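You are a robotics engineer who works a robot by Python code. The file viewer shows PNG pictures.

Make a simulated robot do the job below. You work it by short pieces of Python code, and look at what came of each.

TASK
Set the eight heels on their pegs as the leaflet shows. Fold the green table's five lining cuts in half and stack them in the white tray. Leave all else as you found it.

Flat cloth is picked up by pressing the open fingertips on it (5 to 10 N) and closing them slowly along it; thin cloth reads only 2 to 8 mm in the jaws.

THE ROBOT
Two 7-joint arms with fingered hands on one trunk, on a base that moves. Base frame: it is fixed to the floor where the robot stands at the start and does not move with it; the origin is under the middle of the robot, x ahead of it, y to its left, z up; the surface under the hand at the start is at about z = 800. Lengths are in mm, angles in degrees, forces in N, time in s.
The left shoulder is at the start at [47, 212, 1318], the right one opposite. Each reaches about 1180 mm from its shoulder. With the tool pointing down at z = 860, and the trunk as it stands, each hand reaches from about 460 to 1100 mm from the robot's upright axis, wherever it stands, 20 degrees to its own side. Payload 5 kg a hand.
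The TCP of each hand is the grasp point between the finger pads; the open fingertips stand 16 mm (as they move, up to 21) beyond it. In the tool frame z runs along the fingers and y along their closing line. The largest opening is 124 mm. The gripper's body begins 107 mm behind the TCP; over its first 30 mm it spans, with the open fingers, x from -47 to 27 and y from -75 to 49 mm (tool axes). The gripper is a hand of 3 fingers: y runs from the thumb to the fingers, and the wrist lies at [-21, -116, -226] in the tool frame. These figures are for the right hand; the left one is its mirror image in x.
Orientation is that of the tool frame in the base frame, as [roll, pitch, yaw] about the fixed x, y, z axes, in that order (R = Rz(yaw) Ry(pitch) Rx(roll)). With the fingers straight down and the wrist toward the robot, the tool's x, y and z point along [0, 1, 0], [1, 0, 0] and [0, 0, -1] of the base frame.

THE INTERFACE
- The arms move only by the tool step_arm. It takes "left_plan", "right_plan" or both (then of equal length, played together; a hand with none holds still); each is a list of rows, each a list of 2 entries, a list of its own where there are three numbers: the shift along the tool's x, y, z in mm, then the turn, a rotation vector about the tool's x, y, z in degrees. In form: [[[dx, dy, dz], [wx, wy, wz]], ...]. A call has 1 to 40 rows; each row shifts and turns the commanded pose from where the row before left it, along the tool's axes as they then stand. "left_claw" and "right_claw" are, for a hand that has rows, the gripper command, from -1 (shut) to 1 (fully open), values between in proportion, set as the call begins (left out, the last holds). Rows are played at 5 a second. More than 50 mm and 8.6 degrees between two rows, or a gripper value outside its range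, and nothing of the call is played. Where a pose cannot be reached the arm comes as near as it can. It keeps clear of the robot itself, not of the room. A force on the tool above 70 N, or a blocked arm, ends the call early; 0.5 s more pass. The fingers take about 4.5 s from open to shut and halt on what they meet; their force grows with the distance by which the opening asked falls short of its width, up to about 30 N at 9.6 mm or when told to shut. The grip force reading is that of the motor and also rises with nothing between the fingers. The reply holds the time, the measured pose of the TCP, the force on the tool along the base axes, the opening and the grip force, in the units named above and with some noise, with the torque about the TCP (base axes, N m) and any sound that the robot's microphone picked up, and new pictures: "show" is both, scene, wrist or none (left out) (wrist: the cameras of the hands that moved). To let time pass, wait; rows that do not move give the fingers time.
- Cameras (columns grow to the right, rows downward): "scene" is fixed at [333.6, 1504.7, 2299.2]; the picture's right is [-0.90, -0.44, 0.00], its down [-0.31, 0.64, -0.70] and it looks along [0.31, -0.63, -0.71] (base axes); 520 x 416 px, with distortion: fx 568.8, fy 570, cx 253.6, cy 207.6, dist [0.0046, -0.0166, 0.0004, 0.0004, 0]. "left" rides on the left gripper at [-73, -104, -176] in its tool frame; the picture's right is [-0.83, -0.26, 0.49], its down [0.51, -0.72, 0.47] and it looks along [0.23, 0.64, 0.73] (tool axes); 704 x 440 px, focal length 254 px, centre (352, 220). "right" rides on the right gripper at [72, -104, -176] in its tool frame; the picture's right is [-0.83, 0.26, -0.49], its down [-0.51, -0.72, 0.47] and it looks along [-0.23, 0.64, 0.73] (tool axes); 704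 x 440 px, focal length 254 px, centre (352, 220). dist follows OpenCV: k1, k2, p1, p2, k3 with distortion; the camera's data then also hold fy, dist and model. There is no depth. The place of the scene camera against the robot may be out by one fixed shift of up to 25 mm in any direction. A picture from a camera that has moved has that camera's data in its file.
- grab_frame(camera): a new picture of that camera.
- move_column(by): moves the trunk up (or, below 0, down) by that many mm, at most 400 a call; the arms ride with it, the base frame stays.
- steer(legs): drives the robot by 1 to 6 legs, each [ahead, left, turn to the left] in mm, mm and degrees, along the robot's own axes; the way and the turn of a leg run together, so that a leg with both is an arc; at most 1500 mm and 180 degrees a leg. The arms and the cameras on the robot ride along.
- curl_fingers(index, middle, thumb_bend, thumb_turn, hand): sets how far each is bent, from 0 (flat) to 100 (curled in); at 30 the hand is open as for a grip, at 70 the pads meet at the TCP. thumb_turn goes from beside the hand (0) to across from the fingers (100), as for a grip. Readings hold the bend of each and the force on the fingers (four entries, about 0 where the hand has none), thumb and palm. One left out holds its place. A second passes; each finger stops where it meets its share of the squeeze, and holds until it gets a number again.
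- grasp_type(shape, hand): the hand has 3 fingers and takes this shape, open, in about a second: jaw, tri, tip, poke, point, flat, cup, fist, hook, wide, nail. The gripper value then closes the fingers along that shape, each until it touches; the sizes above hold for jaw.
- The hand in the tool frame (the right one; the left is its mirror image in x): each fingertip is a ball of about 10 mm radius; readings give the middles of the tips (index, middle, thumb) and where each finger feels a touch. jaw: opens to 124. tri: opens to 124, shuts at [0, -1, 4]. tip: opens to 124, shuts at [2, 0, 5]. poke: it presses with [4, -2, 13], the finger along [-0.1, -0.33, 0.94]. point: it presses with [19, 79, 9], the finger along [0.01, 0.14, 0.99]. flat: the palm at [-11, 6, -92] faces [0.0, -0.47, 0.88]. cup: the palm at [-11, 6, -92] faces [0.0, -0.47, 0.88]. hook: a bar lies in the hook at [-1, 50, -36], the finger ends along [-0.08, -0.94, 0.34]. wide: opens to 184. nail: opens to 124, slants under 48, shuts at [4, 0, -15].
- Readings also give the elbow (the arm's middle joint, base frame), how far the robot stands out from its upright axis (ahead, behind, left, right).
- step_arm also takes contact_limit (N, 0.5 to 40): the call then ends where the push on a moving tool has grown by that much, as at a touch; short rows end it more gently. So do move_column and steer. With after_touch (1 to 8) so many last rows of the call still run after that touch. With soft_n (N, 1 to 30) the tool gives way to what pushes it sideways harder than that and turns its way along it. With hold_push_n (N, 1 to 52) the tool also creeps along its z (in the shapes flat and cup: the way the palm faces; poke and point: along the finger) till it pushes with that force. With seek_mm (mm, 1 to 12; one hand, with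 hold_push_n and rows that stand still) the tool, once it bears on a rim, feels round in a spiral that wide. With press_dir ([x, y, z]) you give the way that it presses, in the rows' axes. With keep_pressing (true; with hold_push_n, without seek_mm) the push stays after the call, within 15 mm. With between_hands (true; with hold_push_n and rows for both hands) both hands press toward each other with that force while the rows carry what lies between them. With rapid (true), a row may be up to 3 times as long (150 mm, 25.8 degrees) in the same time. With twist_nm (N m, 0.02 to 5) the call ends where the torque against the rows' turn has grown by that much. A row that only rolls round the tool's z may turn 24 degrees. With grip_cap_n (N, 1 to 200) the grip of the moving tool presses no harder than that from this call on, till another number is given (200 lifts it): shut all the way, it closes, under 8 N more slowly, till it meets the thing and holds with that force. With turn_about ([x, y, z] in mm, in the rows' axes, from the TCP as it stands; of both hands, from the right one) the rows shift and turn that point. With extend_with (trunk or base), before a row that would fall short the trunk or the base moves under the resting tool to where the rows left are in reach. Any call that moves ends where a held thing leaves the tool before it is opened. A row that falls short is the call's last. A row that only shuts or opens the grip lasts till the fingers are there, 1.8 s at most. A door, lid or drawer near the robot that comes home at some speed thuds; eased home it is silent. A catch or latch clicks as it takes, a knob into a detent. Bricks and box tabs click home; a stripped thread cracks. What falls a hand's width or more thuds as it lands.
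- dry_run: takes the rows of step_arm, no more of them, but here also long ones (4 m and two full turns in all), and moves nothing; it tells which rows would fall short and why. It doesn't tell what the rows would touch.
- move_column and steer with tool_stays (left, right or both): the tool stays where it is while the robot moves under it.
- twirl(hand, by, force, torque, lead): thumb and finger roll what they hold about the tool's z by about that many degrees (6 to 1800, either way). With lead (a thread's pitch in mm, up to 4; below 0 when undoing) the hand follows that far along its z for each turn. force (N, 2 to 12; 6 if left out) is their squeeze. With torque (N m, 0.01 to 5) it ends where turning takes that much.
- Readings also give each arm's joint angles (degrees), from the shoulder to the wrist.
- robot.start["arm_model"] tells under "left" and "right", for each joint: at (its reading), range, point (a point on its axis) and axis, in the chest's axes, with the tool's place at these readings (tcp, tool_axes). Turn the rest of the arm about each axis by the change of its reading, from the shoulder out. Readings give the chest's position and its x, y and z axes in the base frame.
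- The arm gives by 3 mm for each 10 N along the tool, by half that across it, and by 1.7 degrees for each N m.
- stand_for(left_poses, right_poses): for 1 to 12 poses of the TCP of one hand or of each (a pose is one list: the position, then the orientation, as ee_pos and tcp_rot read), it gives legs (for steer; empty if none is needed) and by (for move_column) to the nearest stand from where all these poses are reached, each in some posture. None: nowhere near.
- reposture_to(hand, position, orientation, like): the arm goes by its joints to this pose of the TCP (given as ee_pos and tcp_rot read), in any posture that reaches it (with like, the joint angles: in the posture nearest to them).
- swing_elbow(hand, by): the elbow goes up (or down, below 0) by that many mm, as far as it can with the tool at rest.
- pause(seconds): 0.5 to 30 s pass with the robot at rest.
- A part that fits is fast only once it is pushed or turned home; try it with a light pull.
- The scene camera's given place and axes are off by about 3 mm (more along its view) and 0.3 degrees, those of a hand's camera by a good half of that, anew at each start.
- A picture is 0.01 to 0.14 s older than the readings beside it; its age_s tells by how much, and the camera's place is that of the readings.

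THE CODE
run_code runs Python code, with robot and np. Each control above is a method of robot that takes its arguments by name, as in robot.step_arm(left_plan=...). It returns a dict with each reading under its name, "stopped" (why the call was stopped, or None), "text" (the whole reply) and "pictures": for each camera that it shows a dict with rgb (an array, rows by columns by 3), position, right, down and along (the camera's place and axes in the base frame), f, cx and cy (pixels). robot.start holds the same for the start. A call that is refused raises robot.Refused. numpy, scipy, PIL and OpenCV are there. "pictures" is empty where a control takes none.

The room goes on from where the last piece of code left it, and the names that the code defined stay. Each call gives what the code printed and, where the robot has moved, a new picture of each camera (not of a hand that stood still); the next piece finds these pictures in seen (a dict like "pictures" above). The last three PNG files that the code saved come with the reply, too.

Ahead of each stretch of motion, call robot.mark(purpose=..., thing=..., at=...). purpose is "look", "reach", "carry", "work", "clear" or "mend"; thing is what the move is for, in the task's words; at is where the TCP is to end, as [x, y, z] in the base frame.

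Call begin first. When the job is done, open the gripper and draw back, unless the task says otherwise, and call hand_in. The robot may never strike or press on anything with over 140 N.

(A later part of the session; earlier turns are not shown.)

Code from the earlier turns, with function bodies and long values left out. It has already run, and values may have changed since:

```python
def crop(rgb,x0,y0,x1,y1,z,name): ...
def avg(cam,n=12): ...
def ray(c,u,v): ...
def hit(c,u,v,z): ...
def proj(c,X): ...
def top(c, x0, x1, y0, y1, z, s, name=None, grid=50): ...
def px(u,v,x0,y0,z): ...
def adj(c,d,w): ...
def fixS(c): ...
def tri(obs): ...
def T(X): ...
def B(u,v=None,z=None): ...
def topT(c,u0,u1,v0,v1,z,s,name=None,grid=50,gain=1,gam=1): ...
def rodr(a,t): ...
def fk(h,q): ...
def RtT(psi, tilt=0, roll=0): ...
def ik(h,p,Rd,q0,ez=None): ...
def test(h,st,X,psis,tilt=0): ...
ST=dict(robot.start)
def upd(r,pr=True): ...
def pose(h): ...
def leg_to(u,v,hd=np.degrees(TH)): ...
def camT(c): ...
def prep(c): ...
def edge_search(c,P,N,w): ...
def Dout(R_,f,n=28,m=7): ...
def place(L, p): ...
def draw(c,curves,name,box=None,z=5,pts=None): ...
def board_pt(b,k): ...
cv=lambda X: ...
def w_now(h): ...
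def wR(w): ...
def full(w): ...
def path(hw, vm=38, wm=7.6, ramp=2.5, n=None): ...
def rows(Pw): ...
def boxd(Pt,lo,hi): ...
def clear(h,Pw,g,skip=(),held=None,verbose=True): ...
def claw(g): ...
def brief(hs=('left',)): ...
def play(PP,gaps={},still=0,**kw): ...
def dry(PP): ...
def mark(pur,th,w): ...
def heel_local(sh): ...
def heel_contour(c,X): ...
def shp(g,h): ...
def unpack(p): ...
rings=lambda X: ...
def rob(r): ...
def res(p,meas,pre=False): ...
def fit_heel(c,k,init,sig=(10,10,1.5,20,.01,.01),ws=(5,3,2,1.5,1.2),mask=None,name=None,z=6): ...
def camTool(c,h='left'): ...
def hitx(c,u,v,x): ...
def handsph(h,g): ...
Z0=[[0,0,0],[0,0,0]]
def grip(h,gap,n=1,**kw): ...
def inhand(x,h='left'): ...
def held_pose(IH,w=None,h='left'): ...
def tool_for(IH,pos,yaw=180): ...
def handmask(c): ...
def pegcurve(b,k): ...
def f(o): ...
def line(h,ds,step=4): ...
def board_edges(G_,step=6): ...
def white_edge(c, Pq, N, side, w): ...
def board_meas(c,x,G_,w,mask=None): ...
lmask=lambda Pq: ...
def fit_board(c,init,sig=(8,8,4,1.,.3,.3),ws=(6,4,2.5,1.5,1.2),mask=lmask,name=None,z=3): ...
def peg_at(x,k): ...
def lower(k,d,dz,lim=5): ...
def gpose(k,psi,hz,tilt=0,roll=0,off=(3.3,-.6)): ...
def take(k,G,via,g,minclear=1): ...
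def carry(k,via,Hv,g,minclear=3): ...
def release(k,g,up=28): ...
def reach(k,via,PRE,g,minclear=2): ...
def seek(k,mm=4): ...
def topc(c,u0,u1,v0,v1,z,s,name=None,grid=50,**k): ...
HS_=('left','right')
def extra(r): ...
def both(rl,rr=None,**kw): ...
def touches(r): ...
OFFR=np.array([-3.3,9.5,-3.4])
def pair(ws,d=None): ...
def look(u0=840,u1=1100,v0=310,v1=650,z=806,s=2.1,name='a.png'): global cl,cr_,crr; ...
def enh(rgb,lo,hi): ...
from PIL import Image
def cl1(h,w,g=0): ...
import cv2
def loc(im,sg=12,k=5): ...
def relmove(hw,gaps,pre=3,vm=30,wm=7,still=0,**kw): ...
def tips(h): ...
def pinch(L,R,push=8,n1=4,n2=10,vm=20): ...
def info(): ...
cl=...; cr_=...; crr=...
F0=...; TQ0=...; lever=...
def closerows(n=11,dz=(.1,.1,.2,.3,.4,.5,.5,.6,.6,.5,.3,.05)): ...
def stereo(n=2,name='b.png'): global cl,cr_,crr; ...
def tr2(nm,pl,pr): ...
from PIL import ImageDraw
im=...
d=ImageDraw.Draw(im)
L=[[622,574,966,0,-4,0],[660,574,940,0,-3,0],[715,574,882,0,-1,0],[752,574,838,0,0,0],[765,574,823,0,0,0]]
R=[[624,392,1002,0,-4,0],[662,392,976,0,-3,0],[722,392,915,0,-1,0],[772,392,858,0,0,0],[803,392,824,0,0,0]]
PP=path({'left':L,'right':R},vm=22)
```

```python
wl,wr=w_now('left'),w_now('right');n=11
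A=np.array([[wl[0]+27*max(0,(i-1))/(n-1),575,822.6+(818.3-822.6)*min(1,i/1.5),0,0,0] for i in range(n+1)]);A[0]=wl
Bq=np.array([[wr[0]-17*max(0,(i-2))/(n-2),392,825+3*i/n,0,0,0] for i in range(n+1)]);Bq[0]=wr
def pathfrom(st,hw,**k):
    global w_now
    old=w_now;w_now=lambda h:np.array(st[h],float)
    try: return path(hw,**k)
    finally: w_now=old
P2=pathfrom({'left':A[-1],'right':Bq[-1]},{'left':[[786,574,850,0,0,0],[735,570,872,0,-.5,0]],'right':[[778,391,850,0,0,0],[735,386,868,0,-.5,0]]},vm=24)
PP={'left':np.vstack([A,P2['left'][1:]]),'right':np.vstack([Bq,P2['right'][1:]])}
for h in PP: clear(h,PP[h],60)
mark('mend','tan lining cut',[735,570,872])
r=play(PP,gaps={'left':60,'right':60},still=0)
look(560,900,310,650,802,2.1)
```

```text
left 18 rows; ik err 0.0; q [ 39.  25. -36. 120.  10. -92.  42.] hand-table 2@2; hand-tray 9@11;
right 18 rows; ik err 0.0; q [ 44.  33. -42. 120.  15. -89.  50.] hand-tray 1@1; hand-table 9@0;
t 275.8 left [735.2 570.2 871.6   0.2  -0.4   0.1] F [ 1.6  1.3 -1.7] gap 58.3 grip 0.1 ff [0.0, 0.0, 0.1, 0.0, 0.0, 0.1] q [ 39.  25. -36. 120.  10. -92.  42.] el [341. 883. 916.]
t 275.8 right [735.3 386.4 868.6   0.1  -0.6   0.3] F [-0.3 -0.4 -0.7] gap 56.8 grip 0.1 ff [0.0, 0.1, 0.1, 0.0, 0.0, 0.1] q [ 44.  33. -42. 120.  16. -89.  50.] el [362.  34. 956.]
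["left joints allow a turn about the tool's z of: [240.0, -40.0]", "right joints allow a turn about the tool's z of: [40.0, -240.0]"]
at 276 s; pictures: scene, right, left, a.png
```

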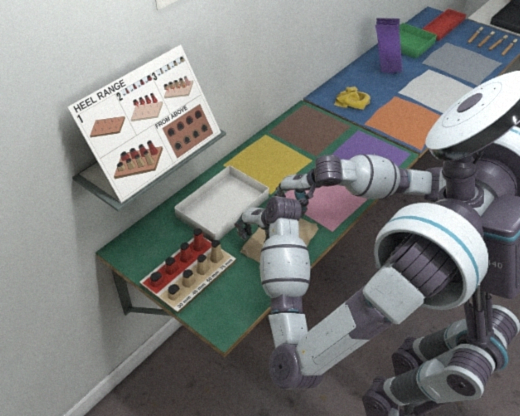

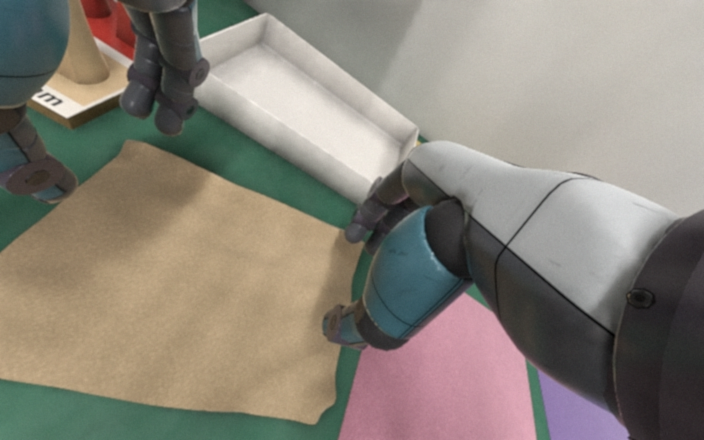

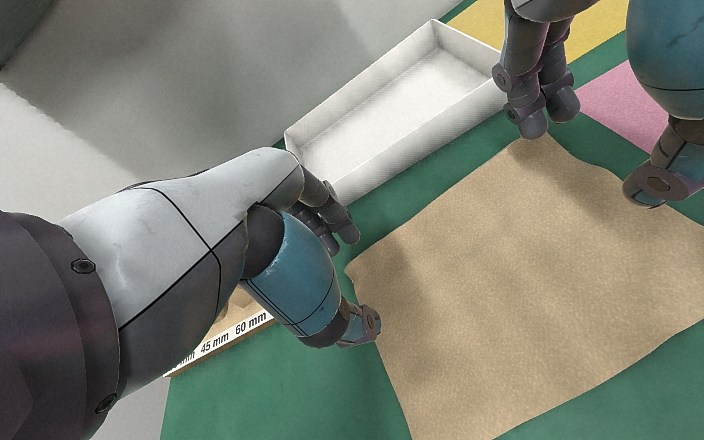

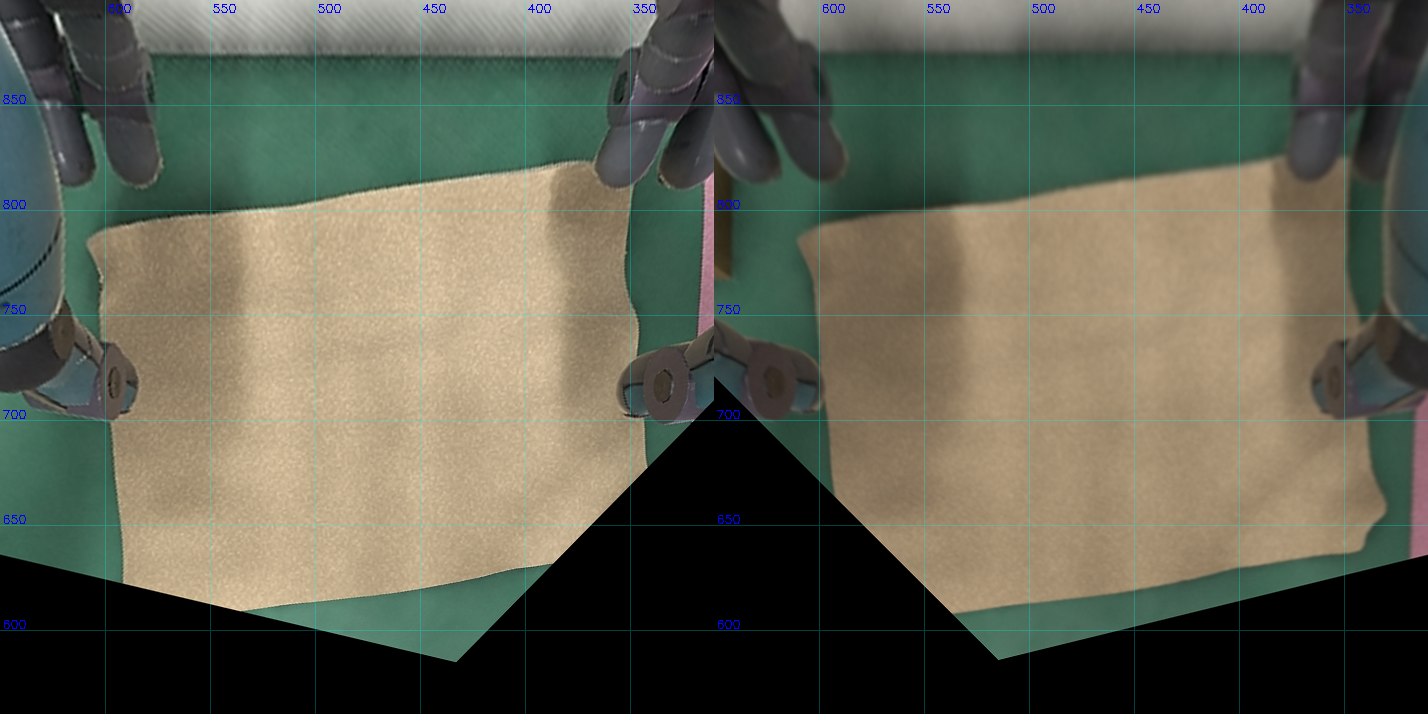

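```python
cl=camT(avg('left',12));crr=camT(avg('right',12));cr_=adj(crr,-OFFR,np.zeros(3))
A=topc(cl,590,850,320,630,803,4,grid=1000);Bq=topc(cr_,590,850,320,630,803,4,grid=1000)
def band(im,s1=3,s2=30,k=12):
    g=im.astype(np.float32).mean(2);return np.repeat(np.clip(128+k*(cv2.GaussianBlur(g,(0,0),s1)-cv2.GaussianBlur(g,(0,0),s2)),0,255).astype(np.uint8)[...,None],3,2)
Image.fromarray(np.vstack([enh(A,90,210),enh(Bq,70,190)])).resize((930,1560)).save('a.png')
Image.fromarray(np.vstack([band(A),band(Bq)])).resize((930,1560)).save('b.png')
cs=avg('scene',10);crop(cs['rgb'],225,180,345,280,10,'c.png')
```

```text
at 276 s; pictures: a.png, b.png, c.png
```

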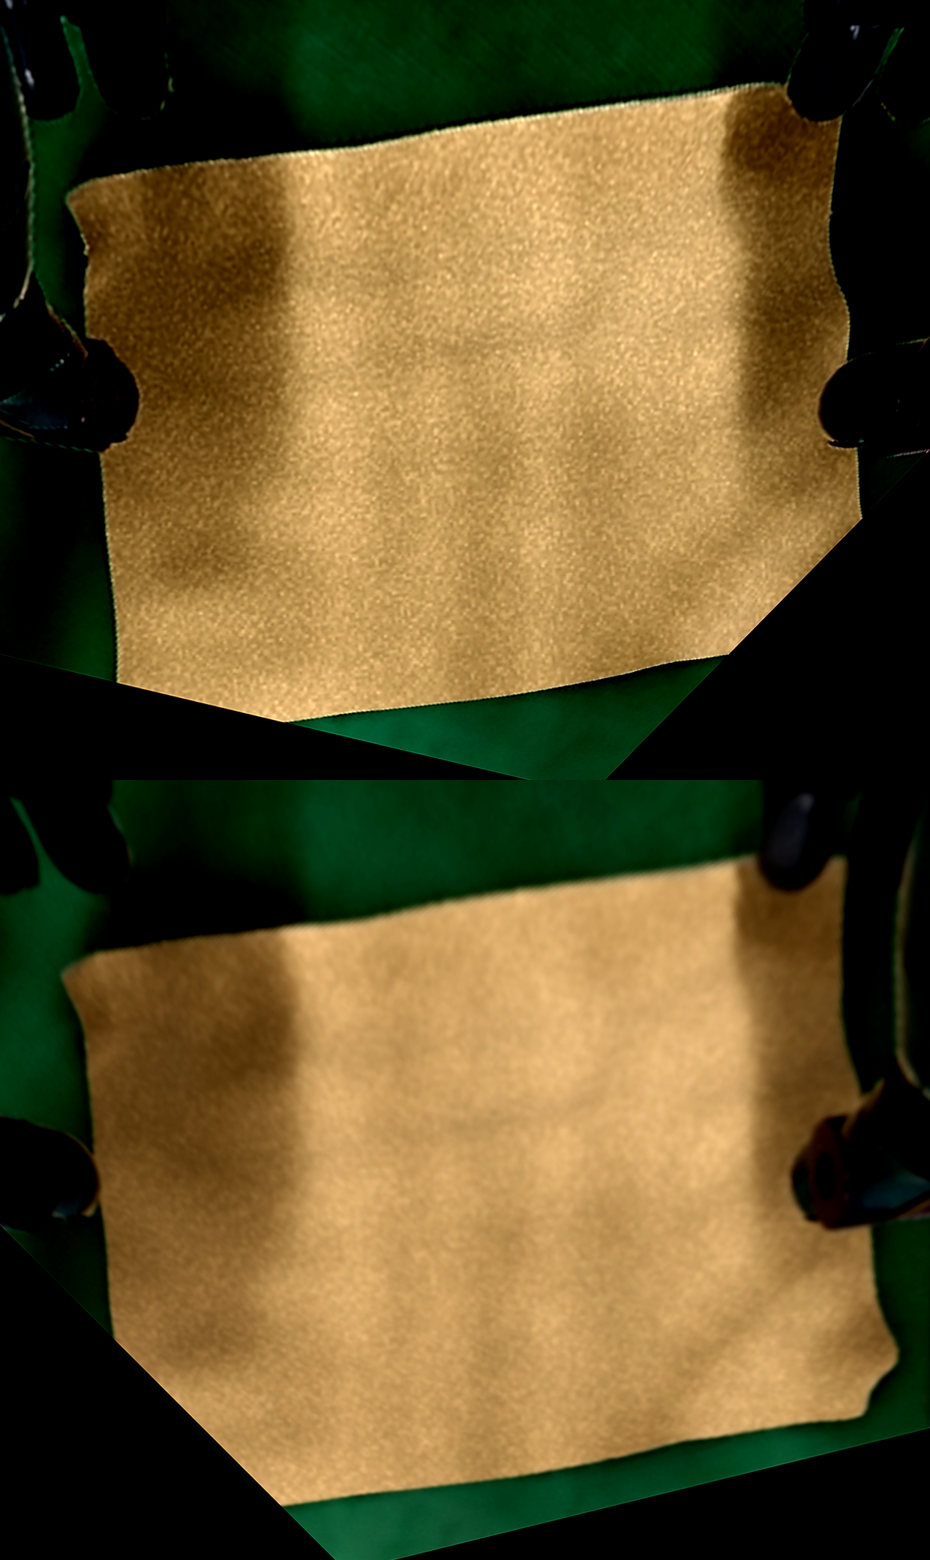

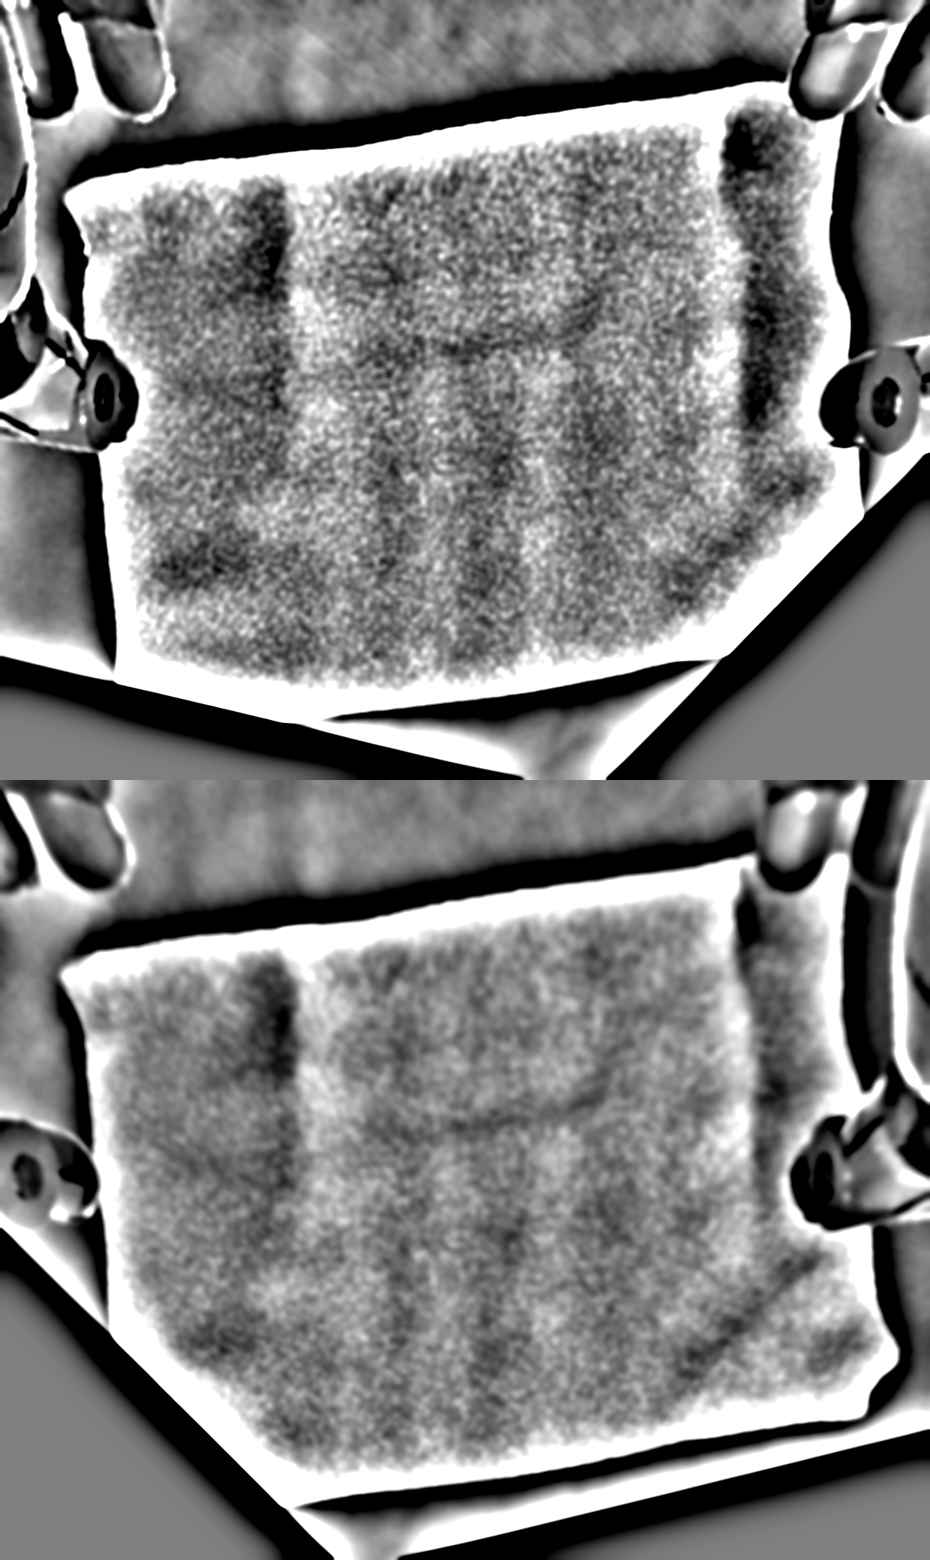

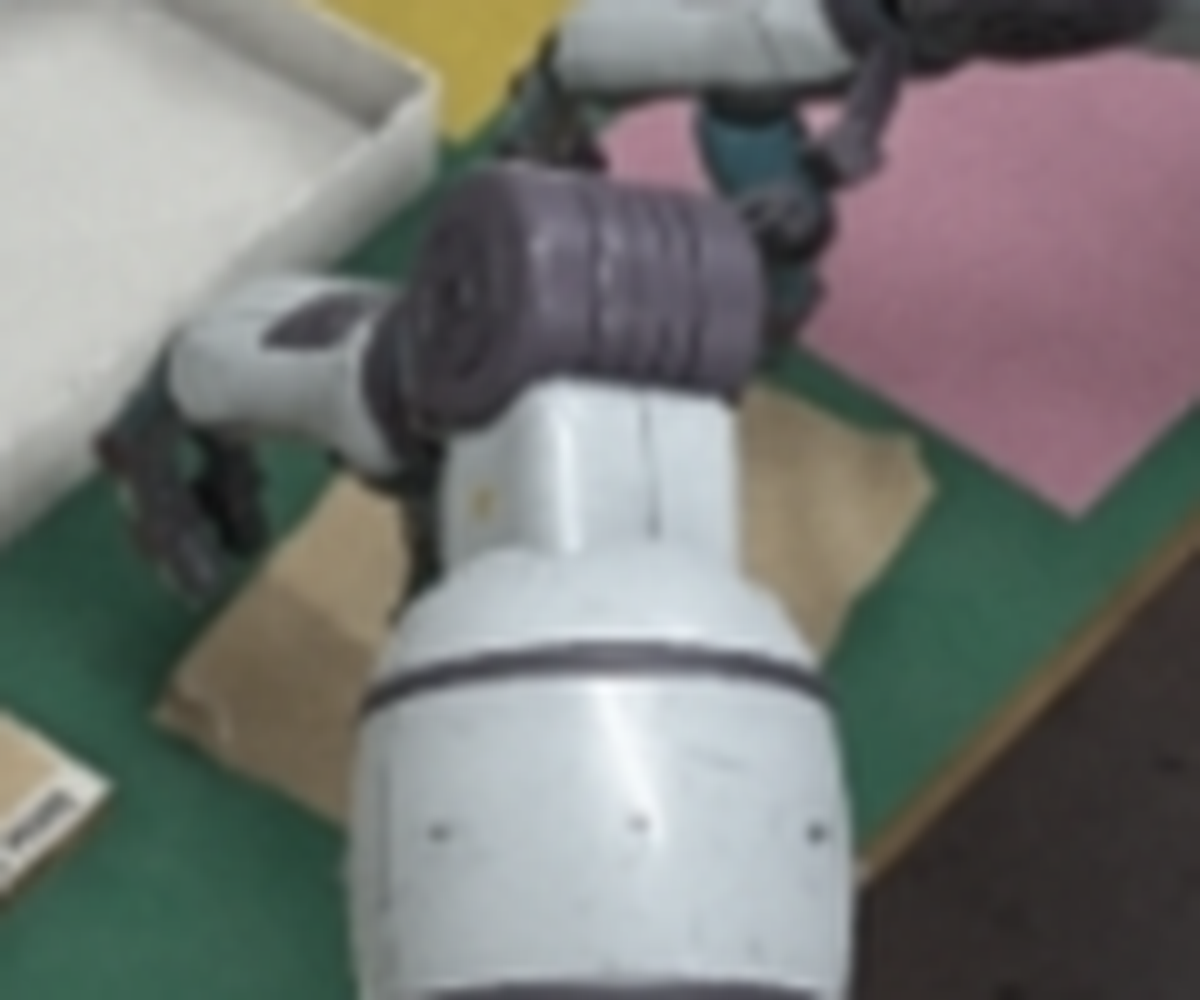

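```python
def press(L,R,gap=52,via=None,vm=20,n1=5):
    global TQ0,F0
    hw={'left':([] if via is None else via[0])+[L],'right':([] if via is None else via[1])+[R]}
    PP=path(hw,vm=vm)
    for h in PP: clear(h,PP[h],gap)
    play(PP,gaps={'left':gap,'right':gap})
    TQ0={h:T(np.array(ST[h+'_torque'],float)) for h in HS_};F0={h:T(np.array(ST[h+'_contact_force'],float)) for h in HS_}
    both([Z0]*n1,hold_push_n=8);print('lever',lever('left'),lever('right'))
mark('reach','tan lining cut',[727,572,817])
press([727,572,823,3.5,-.5,0],[743.7,384.5,819.6,3.5,-.5,0])
look(560,900,310,650,802,2.1)
```

```text
left 5 rows; ik err 0.0; q [ 36.  25. -37. 118.   5. -88.  45.] hand-table 7@5;
right 5 rows; ik err 0.0; q [ 42.  34. -44. 116.  15. -81.  47.] hand-table 3@5;
t 277.1 left [726.2 571.5 822.8   3.2  -0.6   0.1] F [ 1.3  1.4 -1.7] gap 51.9 grip 0.1 ff [0.0, 0.0, 0.1, 0.0, 0.0, 0.1] q [ 35.  25. -37. 118.   5. -88.  45.] el [314. 880. 903.]
t 277.1 right [743.4 384.8 818.9   3.1  -0.6  -0.4] F [-0.5 -0.3 -0.7] gap 52.8 grip 0.1 ff [0.0, 0.0, 0.0, 0.0, 0.0, 0.0] q [ 42.  34. -44. 116.  15. -81.  48.] el [350.  29. 952.]
["left joints allow a turn about the tool's z of: [240.0, -50.0]", "right joints allow a turn about the tool's z of: [50.0, -230.0]"]
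t 278.4 left [727.1 571.4 815.9   3.3   0.2   0. ] F [ 1.7  2.1 10.2] gap 52.2 grip 0.0 ff [0.0, 0.0, 0.0, 0.1, 0.0, 0.0] q [ 35.  25. -37. 117.   4. -87.  45.] el [309. 880. 902.]
t 278.4 right [743.6 384.9 812.    3.1  -0.1  -0.2] F [ 0.3 -1.1 10.3] gap 53.1 grip 0.0 ff [0.0, 0.1, 0.0, 0.0, 2.4, 0.0] q [ 42.  34. -44. 115.  14. -80.  48.] el [346.  30. 950.]
lever [11.9 17.7 -1.5] [11.   0.2  2.9]
at 278 s; pictures: scene, right, left, a.png
```

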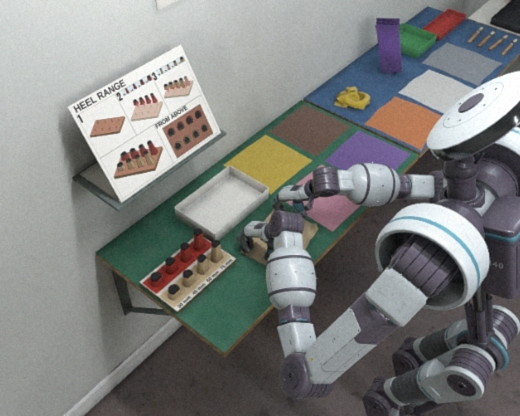

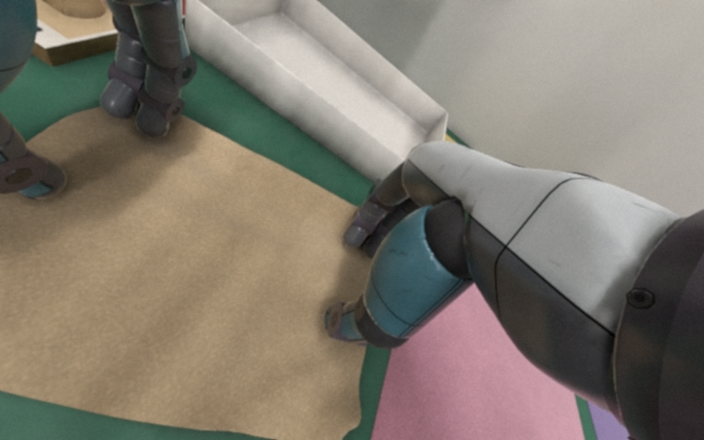

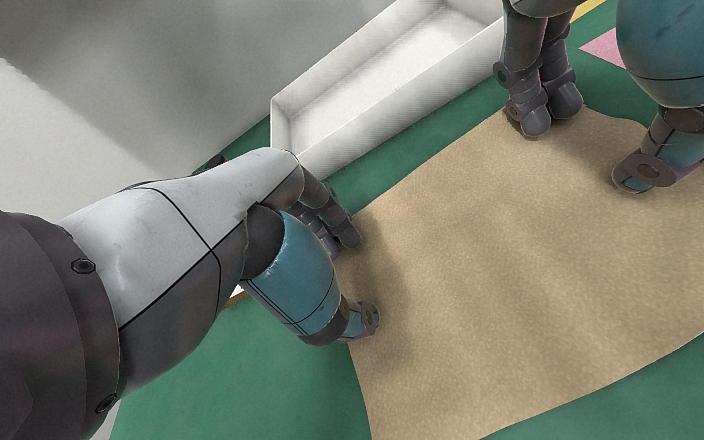

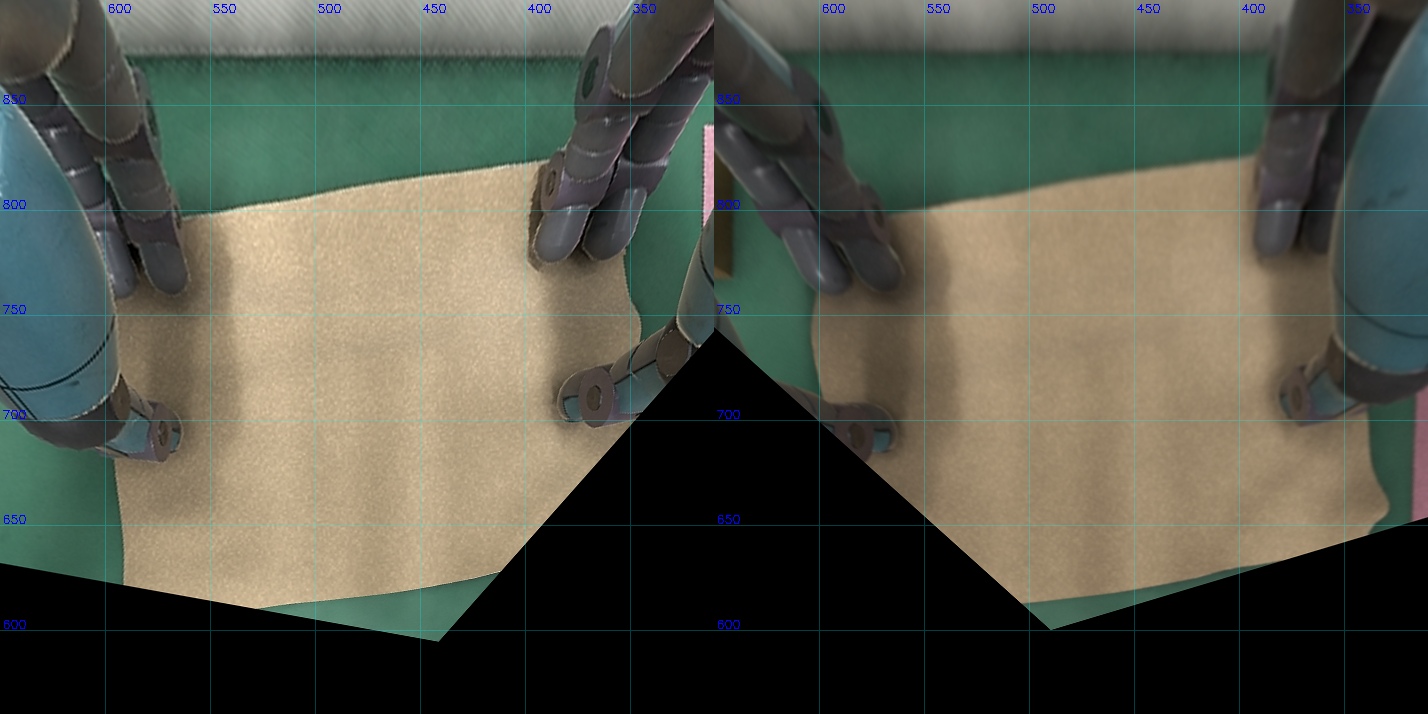

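```python
def shut(dz=(.1,.2,.3,.4,.5,.5,.5,.5,.4,.2,.05)):
    both([[[0,0,d],[0,0,0]] for d in dz]+[Z0],left_claw=-1,right_claw=-1,hold_push_n=8,grip_cap_n=22);info()
mark('work','tan lining cut',[727,572,816])
shut()
look(560,900,310,650,802,2.1)
```

```text
t 283.8 left [728.3 572.3 815.1   3.6   0.1  -0.2] F [4.3 4.  8.3] gap 5.5 grip 21.8 ff [0.0, 0.0, 0.0, 0.0, 0.0, 0.0] q [ 35.  25. -37. 117.   4. -87.  45.] el [309. 878. 901.]
t 283.8 right [743.7 384.7 810.4   3.1   0.   -0.2] F [ 0.2 -1.   8.8] gap 6.4 grip 22.8 ff [0.1, 0.1, 0.0, 0.0, 0.0, 0.0] q [ 42.  34. -44. 115.  14. -80.  48.] el [345.  30. 949.]
left tips [[-8.7, 15.6, 4.4], [14.8, 1.3, 2.0], [-1.6, 1.3, -0.2]] torque [-0.23 -0.12 -0.02]
right tips [[8.2, 22.5, 2.8], [-14.2, -2.9, 2.4], [3.9, 3.4, -2.0]] torque [ 0.07 -0.21 -0.01]
at 284 s; pictures: scene, right, left, a.png
```

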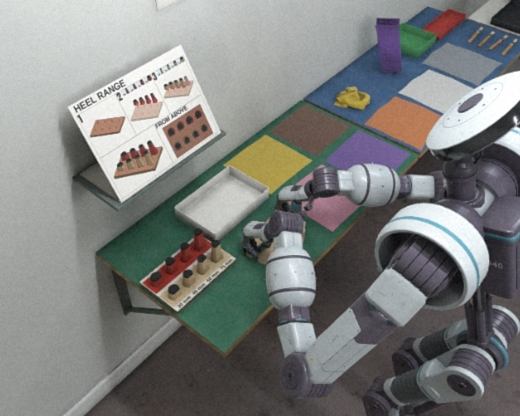

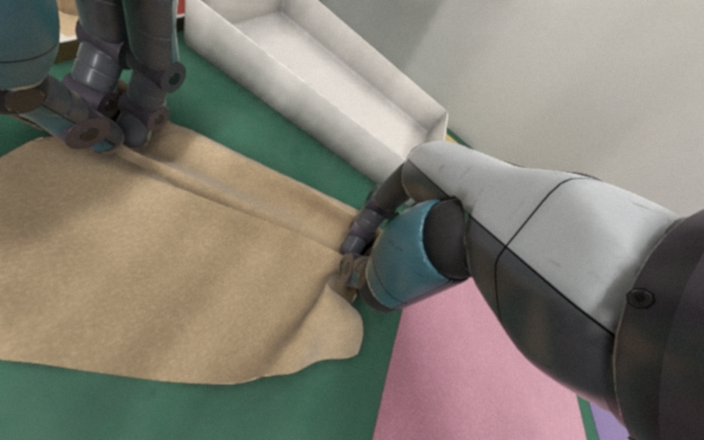

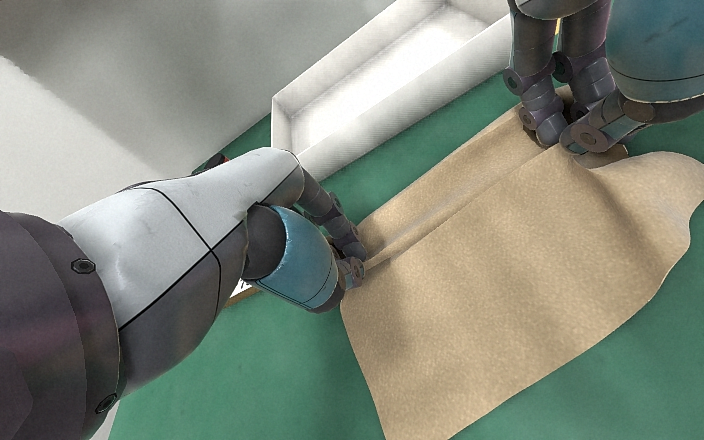

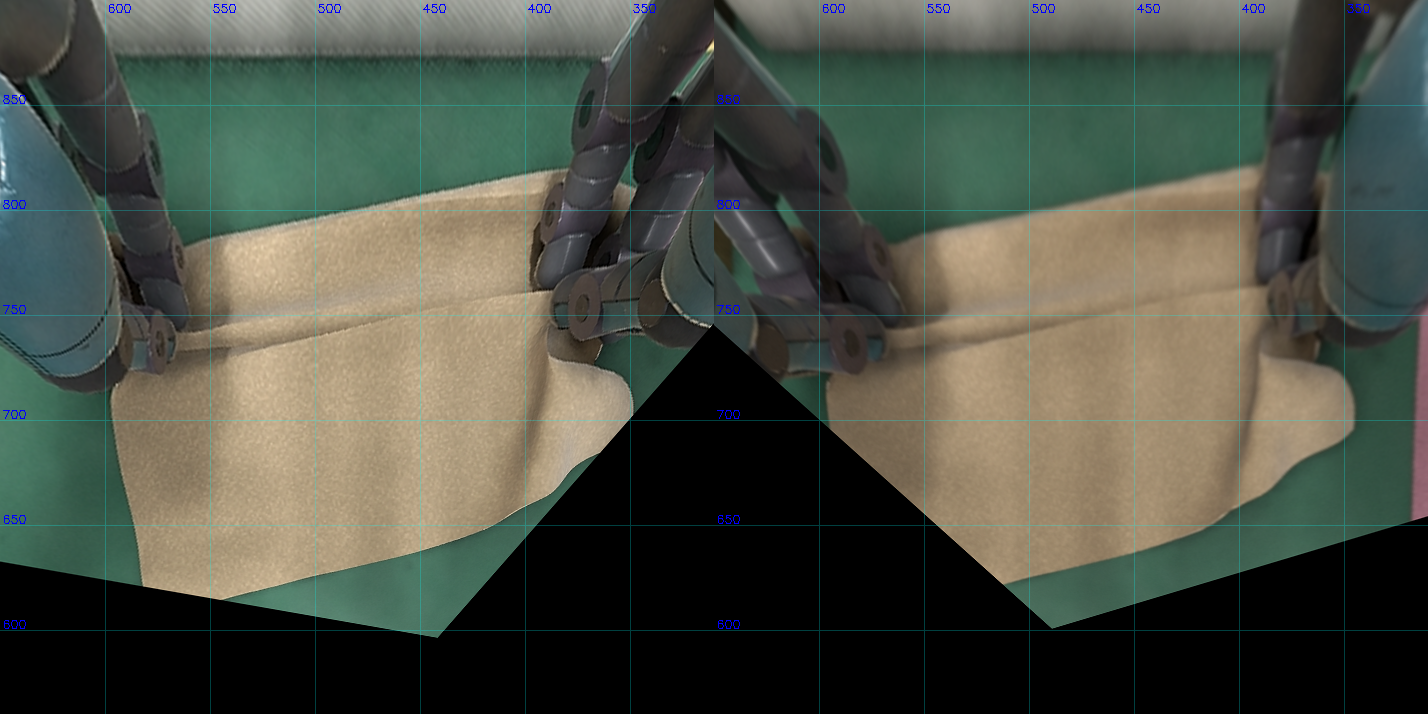

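```python
wl,wr=w_now('left'),w_now('right')
L=[[732,573,860,3,0,0],[765,575,945,1,0,0],[800,576,965,0,0,0]]
R=[[744,386,856.6,3,0,0],[768,389,941.6,1,0,0],[797,391,961.6,0,0,0]]
PP=path({'left':L,'right':R},vm=22)
for h in PP: clear(h,PP[h],0)
mark('carry','tan lining cut',L[-1])
r=play(PP,still=2)
stereo(2)
cs=avg('scene',3);crop(cs['rgb'],200,150,320,270,8,'c.png')
```

```text
left 11 rows; ik err 0.0; q [ 50.  22. -32. 116.  16. -99.  38.] hand-table -1@0;
right 11 rows; ik err 0.0; q [ 55.  30. -40. 116.  22. -95.  46.] hand-table -6@0;
STOPPED: stopped in row 4 (left hand): the held thing left the tool; the commanded pose is now the measured one
t 285.0 left [732.6 572.3 862.4   2.9  -0.3  -0.1] F [ 1.3  1.1 -1.9] gap 0.0 grip 0.0 ff [0.1, 0.0, 0.1, 0.0, 0.1, 0.1] q [ 38.  24. -35. 120.   7. -92.  44.] el [332. 875. 908.]
t 285.0 right [745.3 386.1 860.5   3.1  -0.5   0.2] F [ 0.  -0.5 -0.4] gap 5.5 grip 0.1 ff [0.1, 0.0, 0.0, 0.0, 0.0, 0.1] q [ 44.  34. -42. 119.  17. -86.  47.] el [363.  31. 958.]
["left joints allow a turn about the tool's z of: [240.0, -40.0]", "right joints allow a turn about the tool's z of: [50.0, -230.0]", 'stopped in row 4 (left hand): the held thing left the tool; the commanded pose is now the measured one']
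at 285 s; pictures: scene, right, left, b.png, c.png
```

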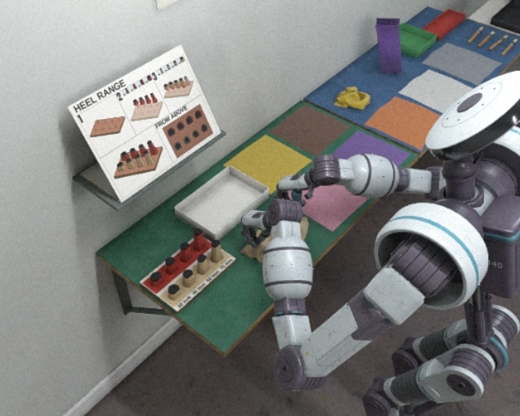

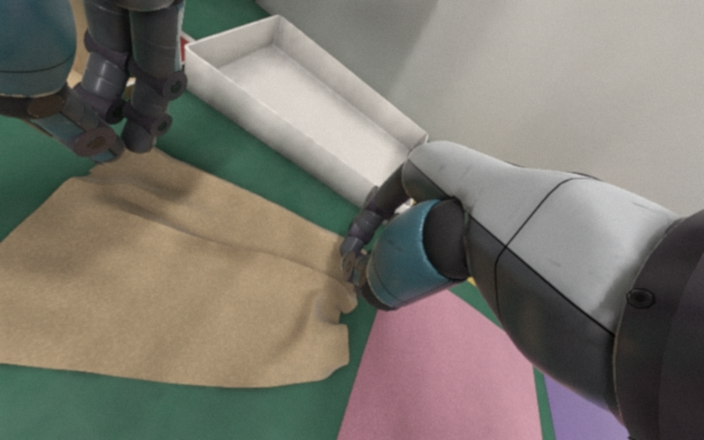

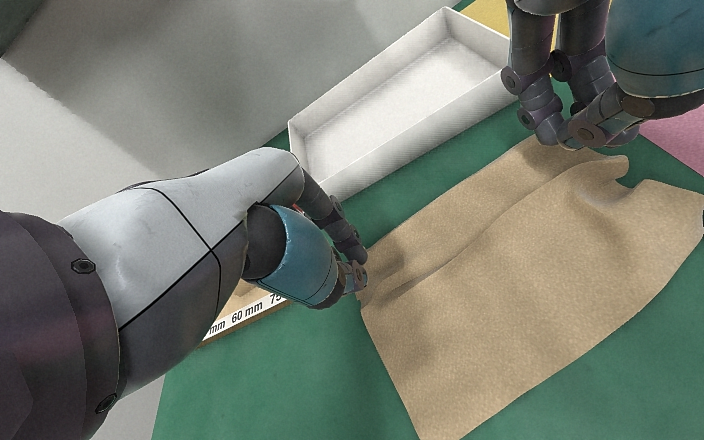

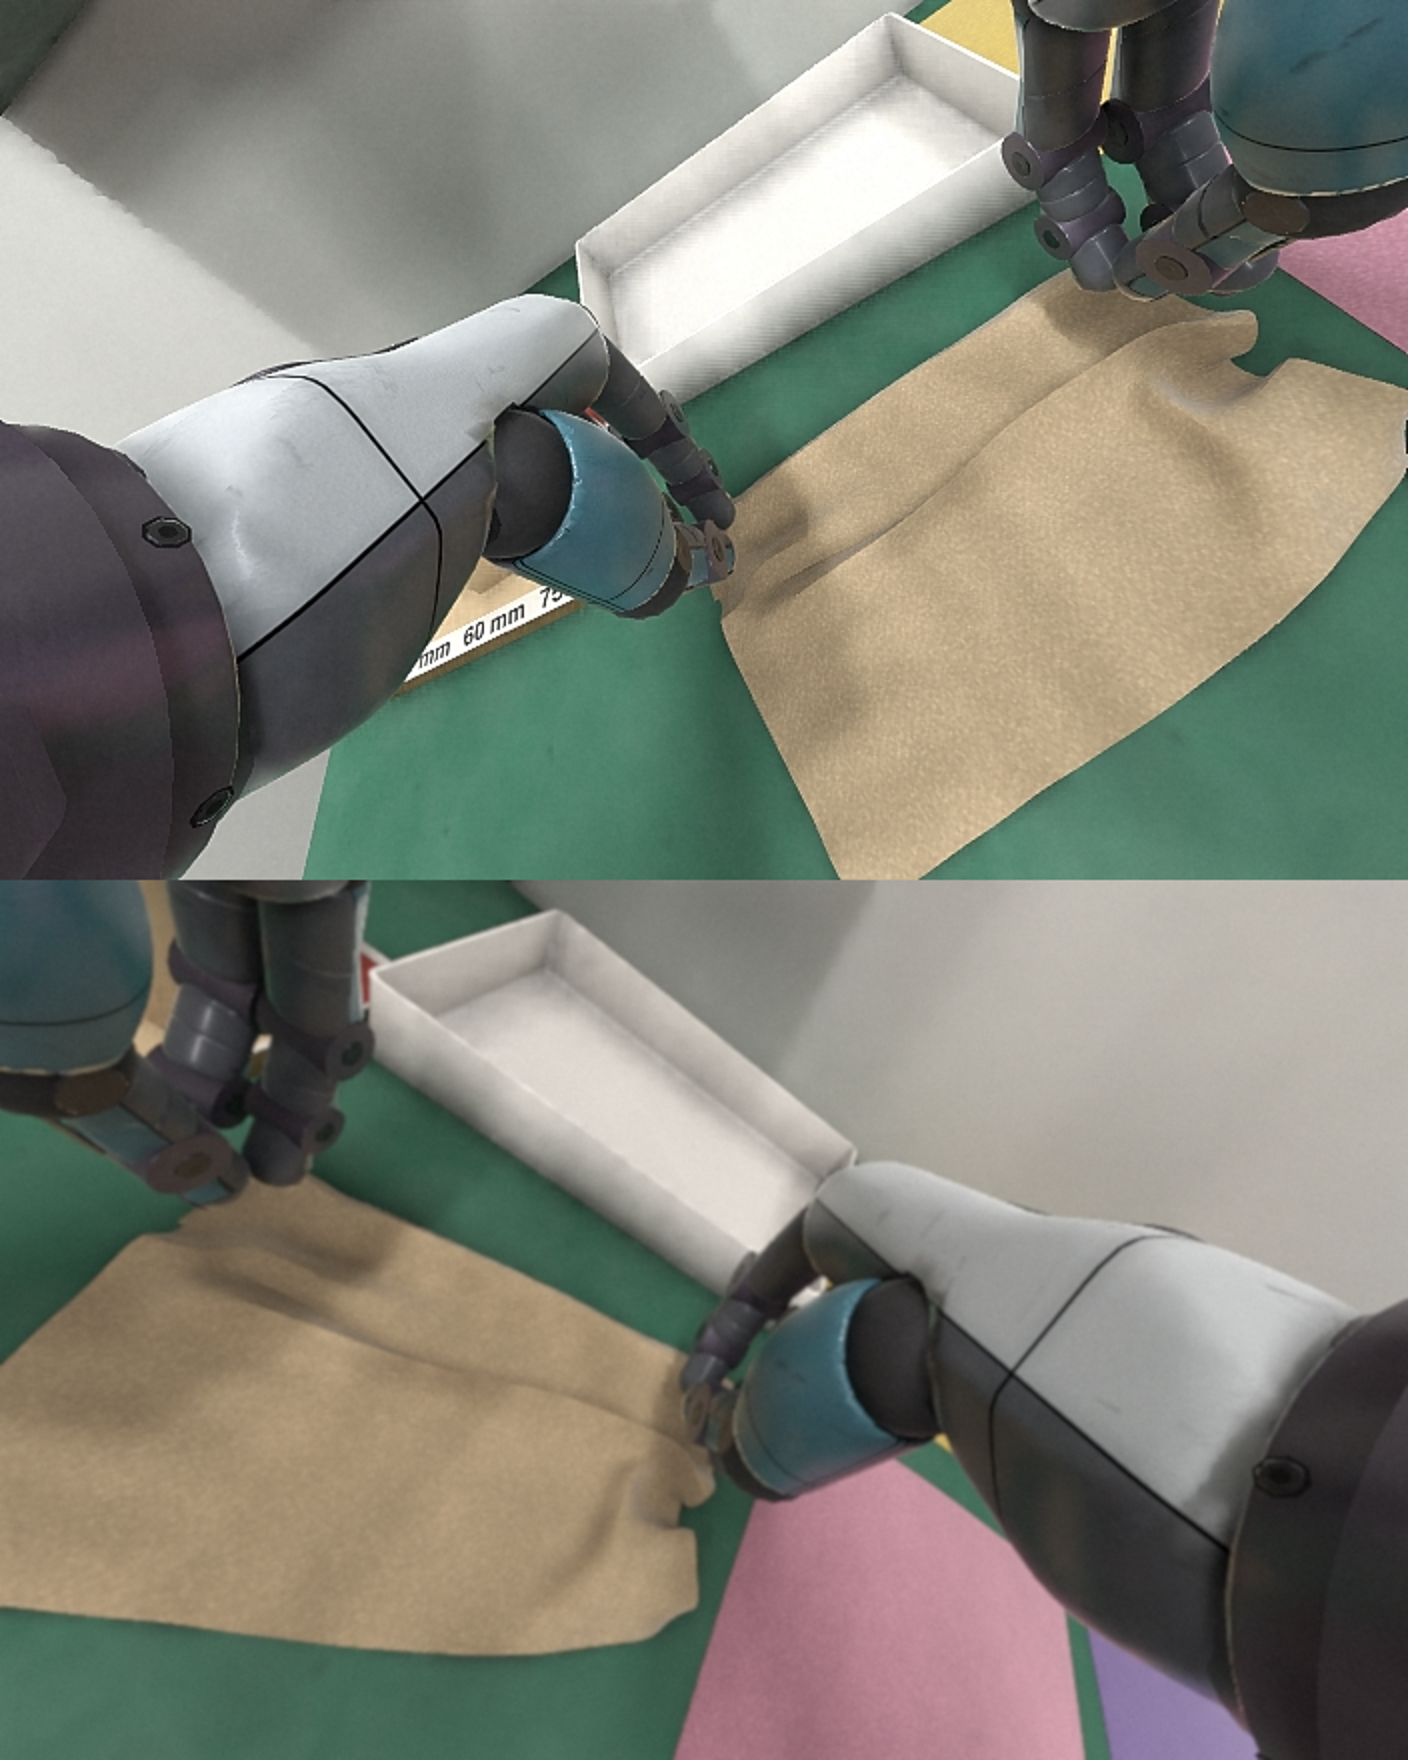

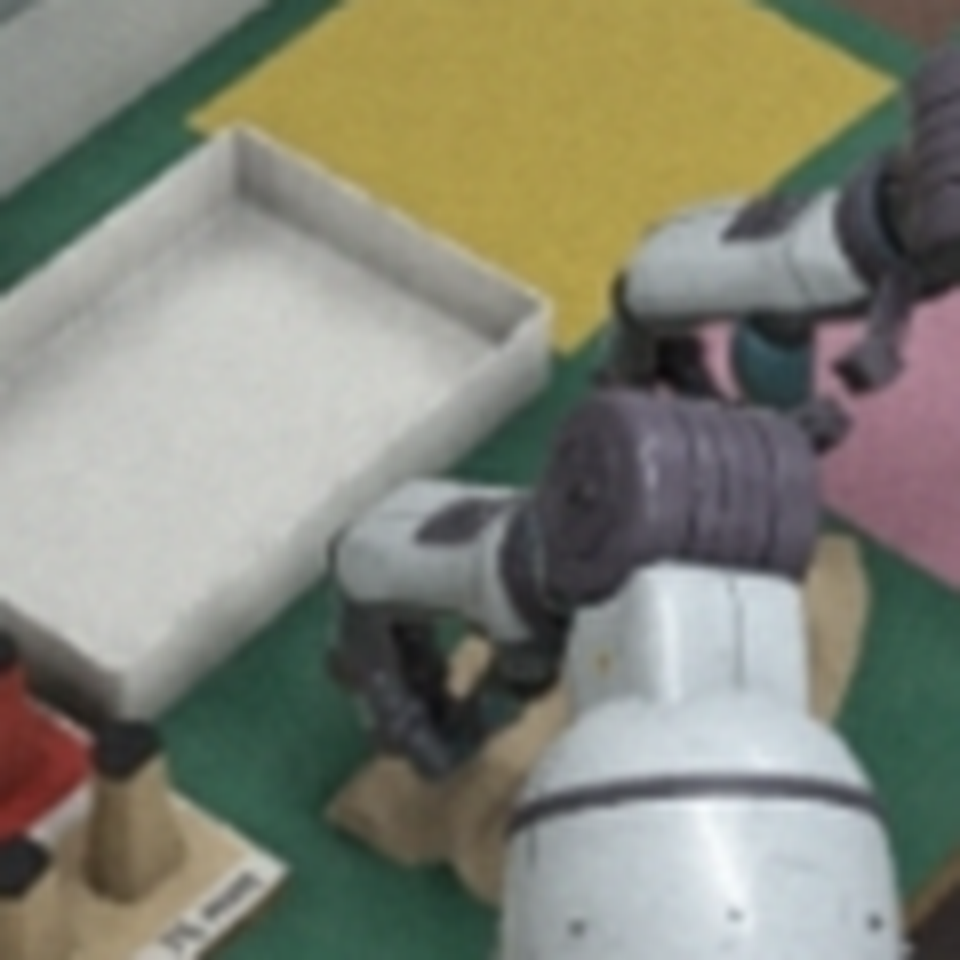

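```python
cl=camT(avg('left',8));crr=camT(avg('right',8));cr_=adj(crr,-OFFR,np.zeros(3))
A=topc(cl,590,850,320,630,803,3);Bq=topc(cr_,590,850,320,630,803,3)
Image.fromarray(np.vstack([enh(A,60,220),enh(Bq,50,200)])).save('a.png')
crop(enh(cl['rgb'],60,230),480,110,704,330,6,'b.png');crop(enh(crr['rgb'],50,200),220,220,400,400,7,'c.png')
info()
```

```text
left tips [[-9.6, 14.9, 5.6], [14.9, 2.6, 5.4], [-2.1, -3.6, 2.6]] torque [-0.21  0.06 -0.12]
right tips [[8.2, 19.4, 3.3], [-13.5, -6.1, 0.1], [3.2, 6.4, -2.4]] torque [ 0.09 -0.03  0.03]
at 285 s; pictures: a.png, b.png, c.png
```

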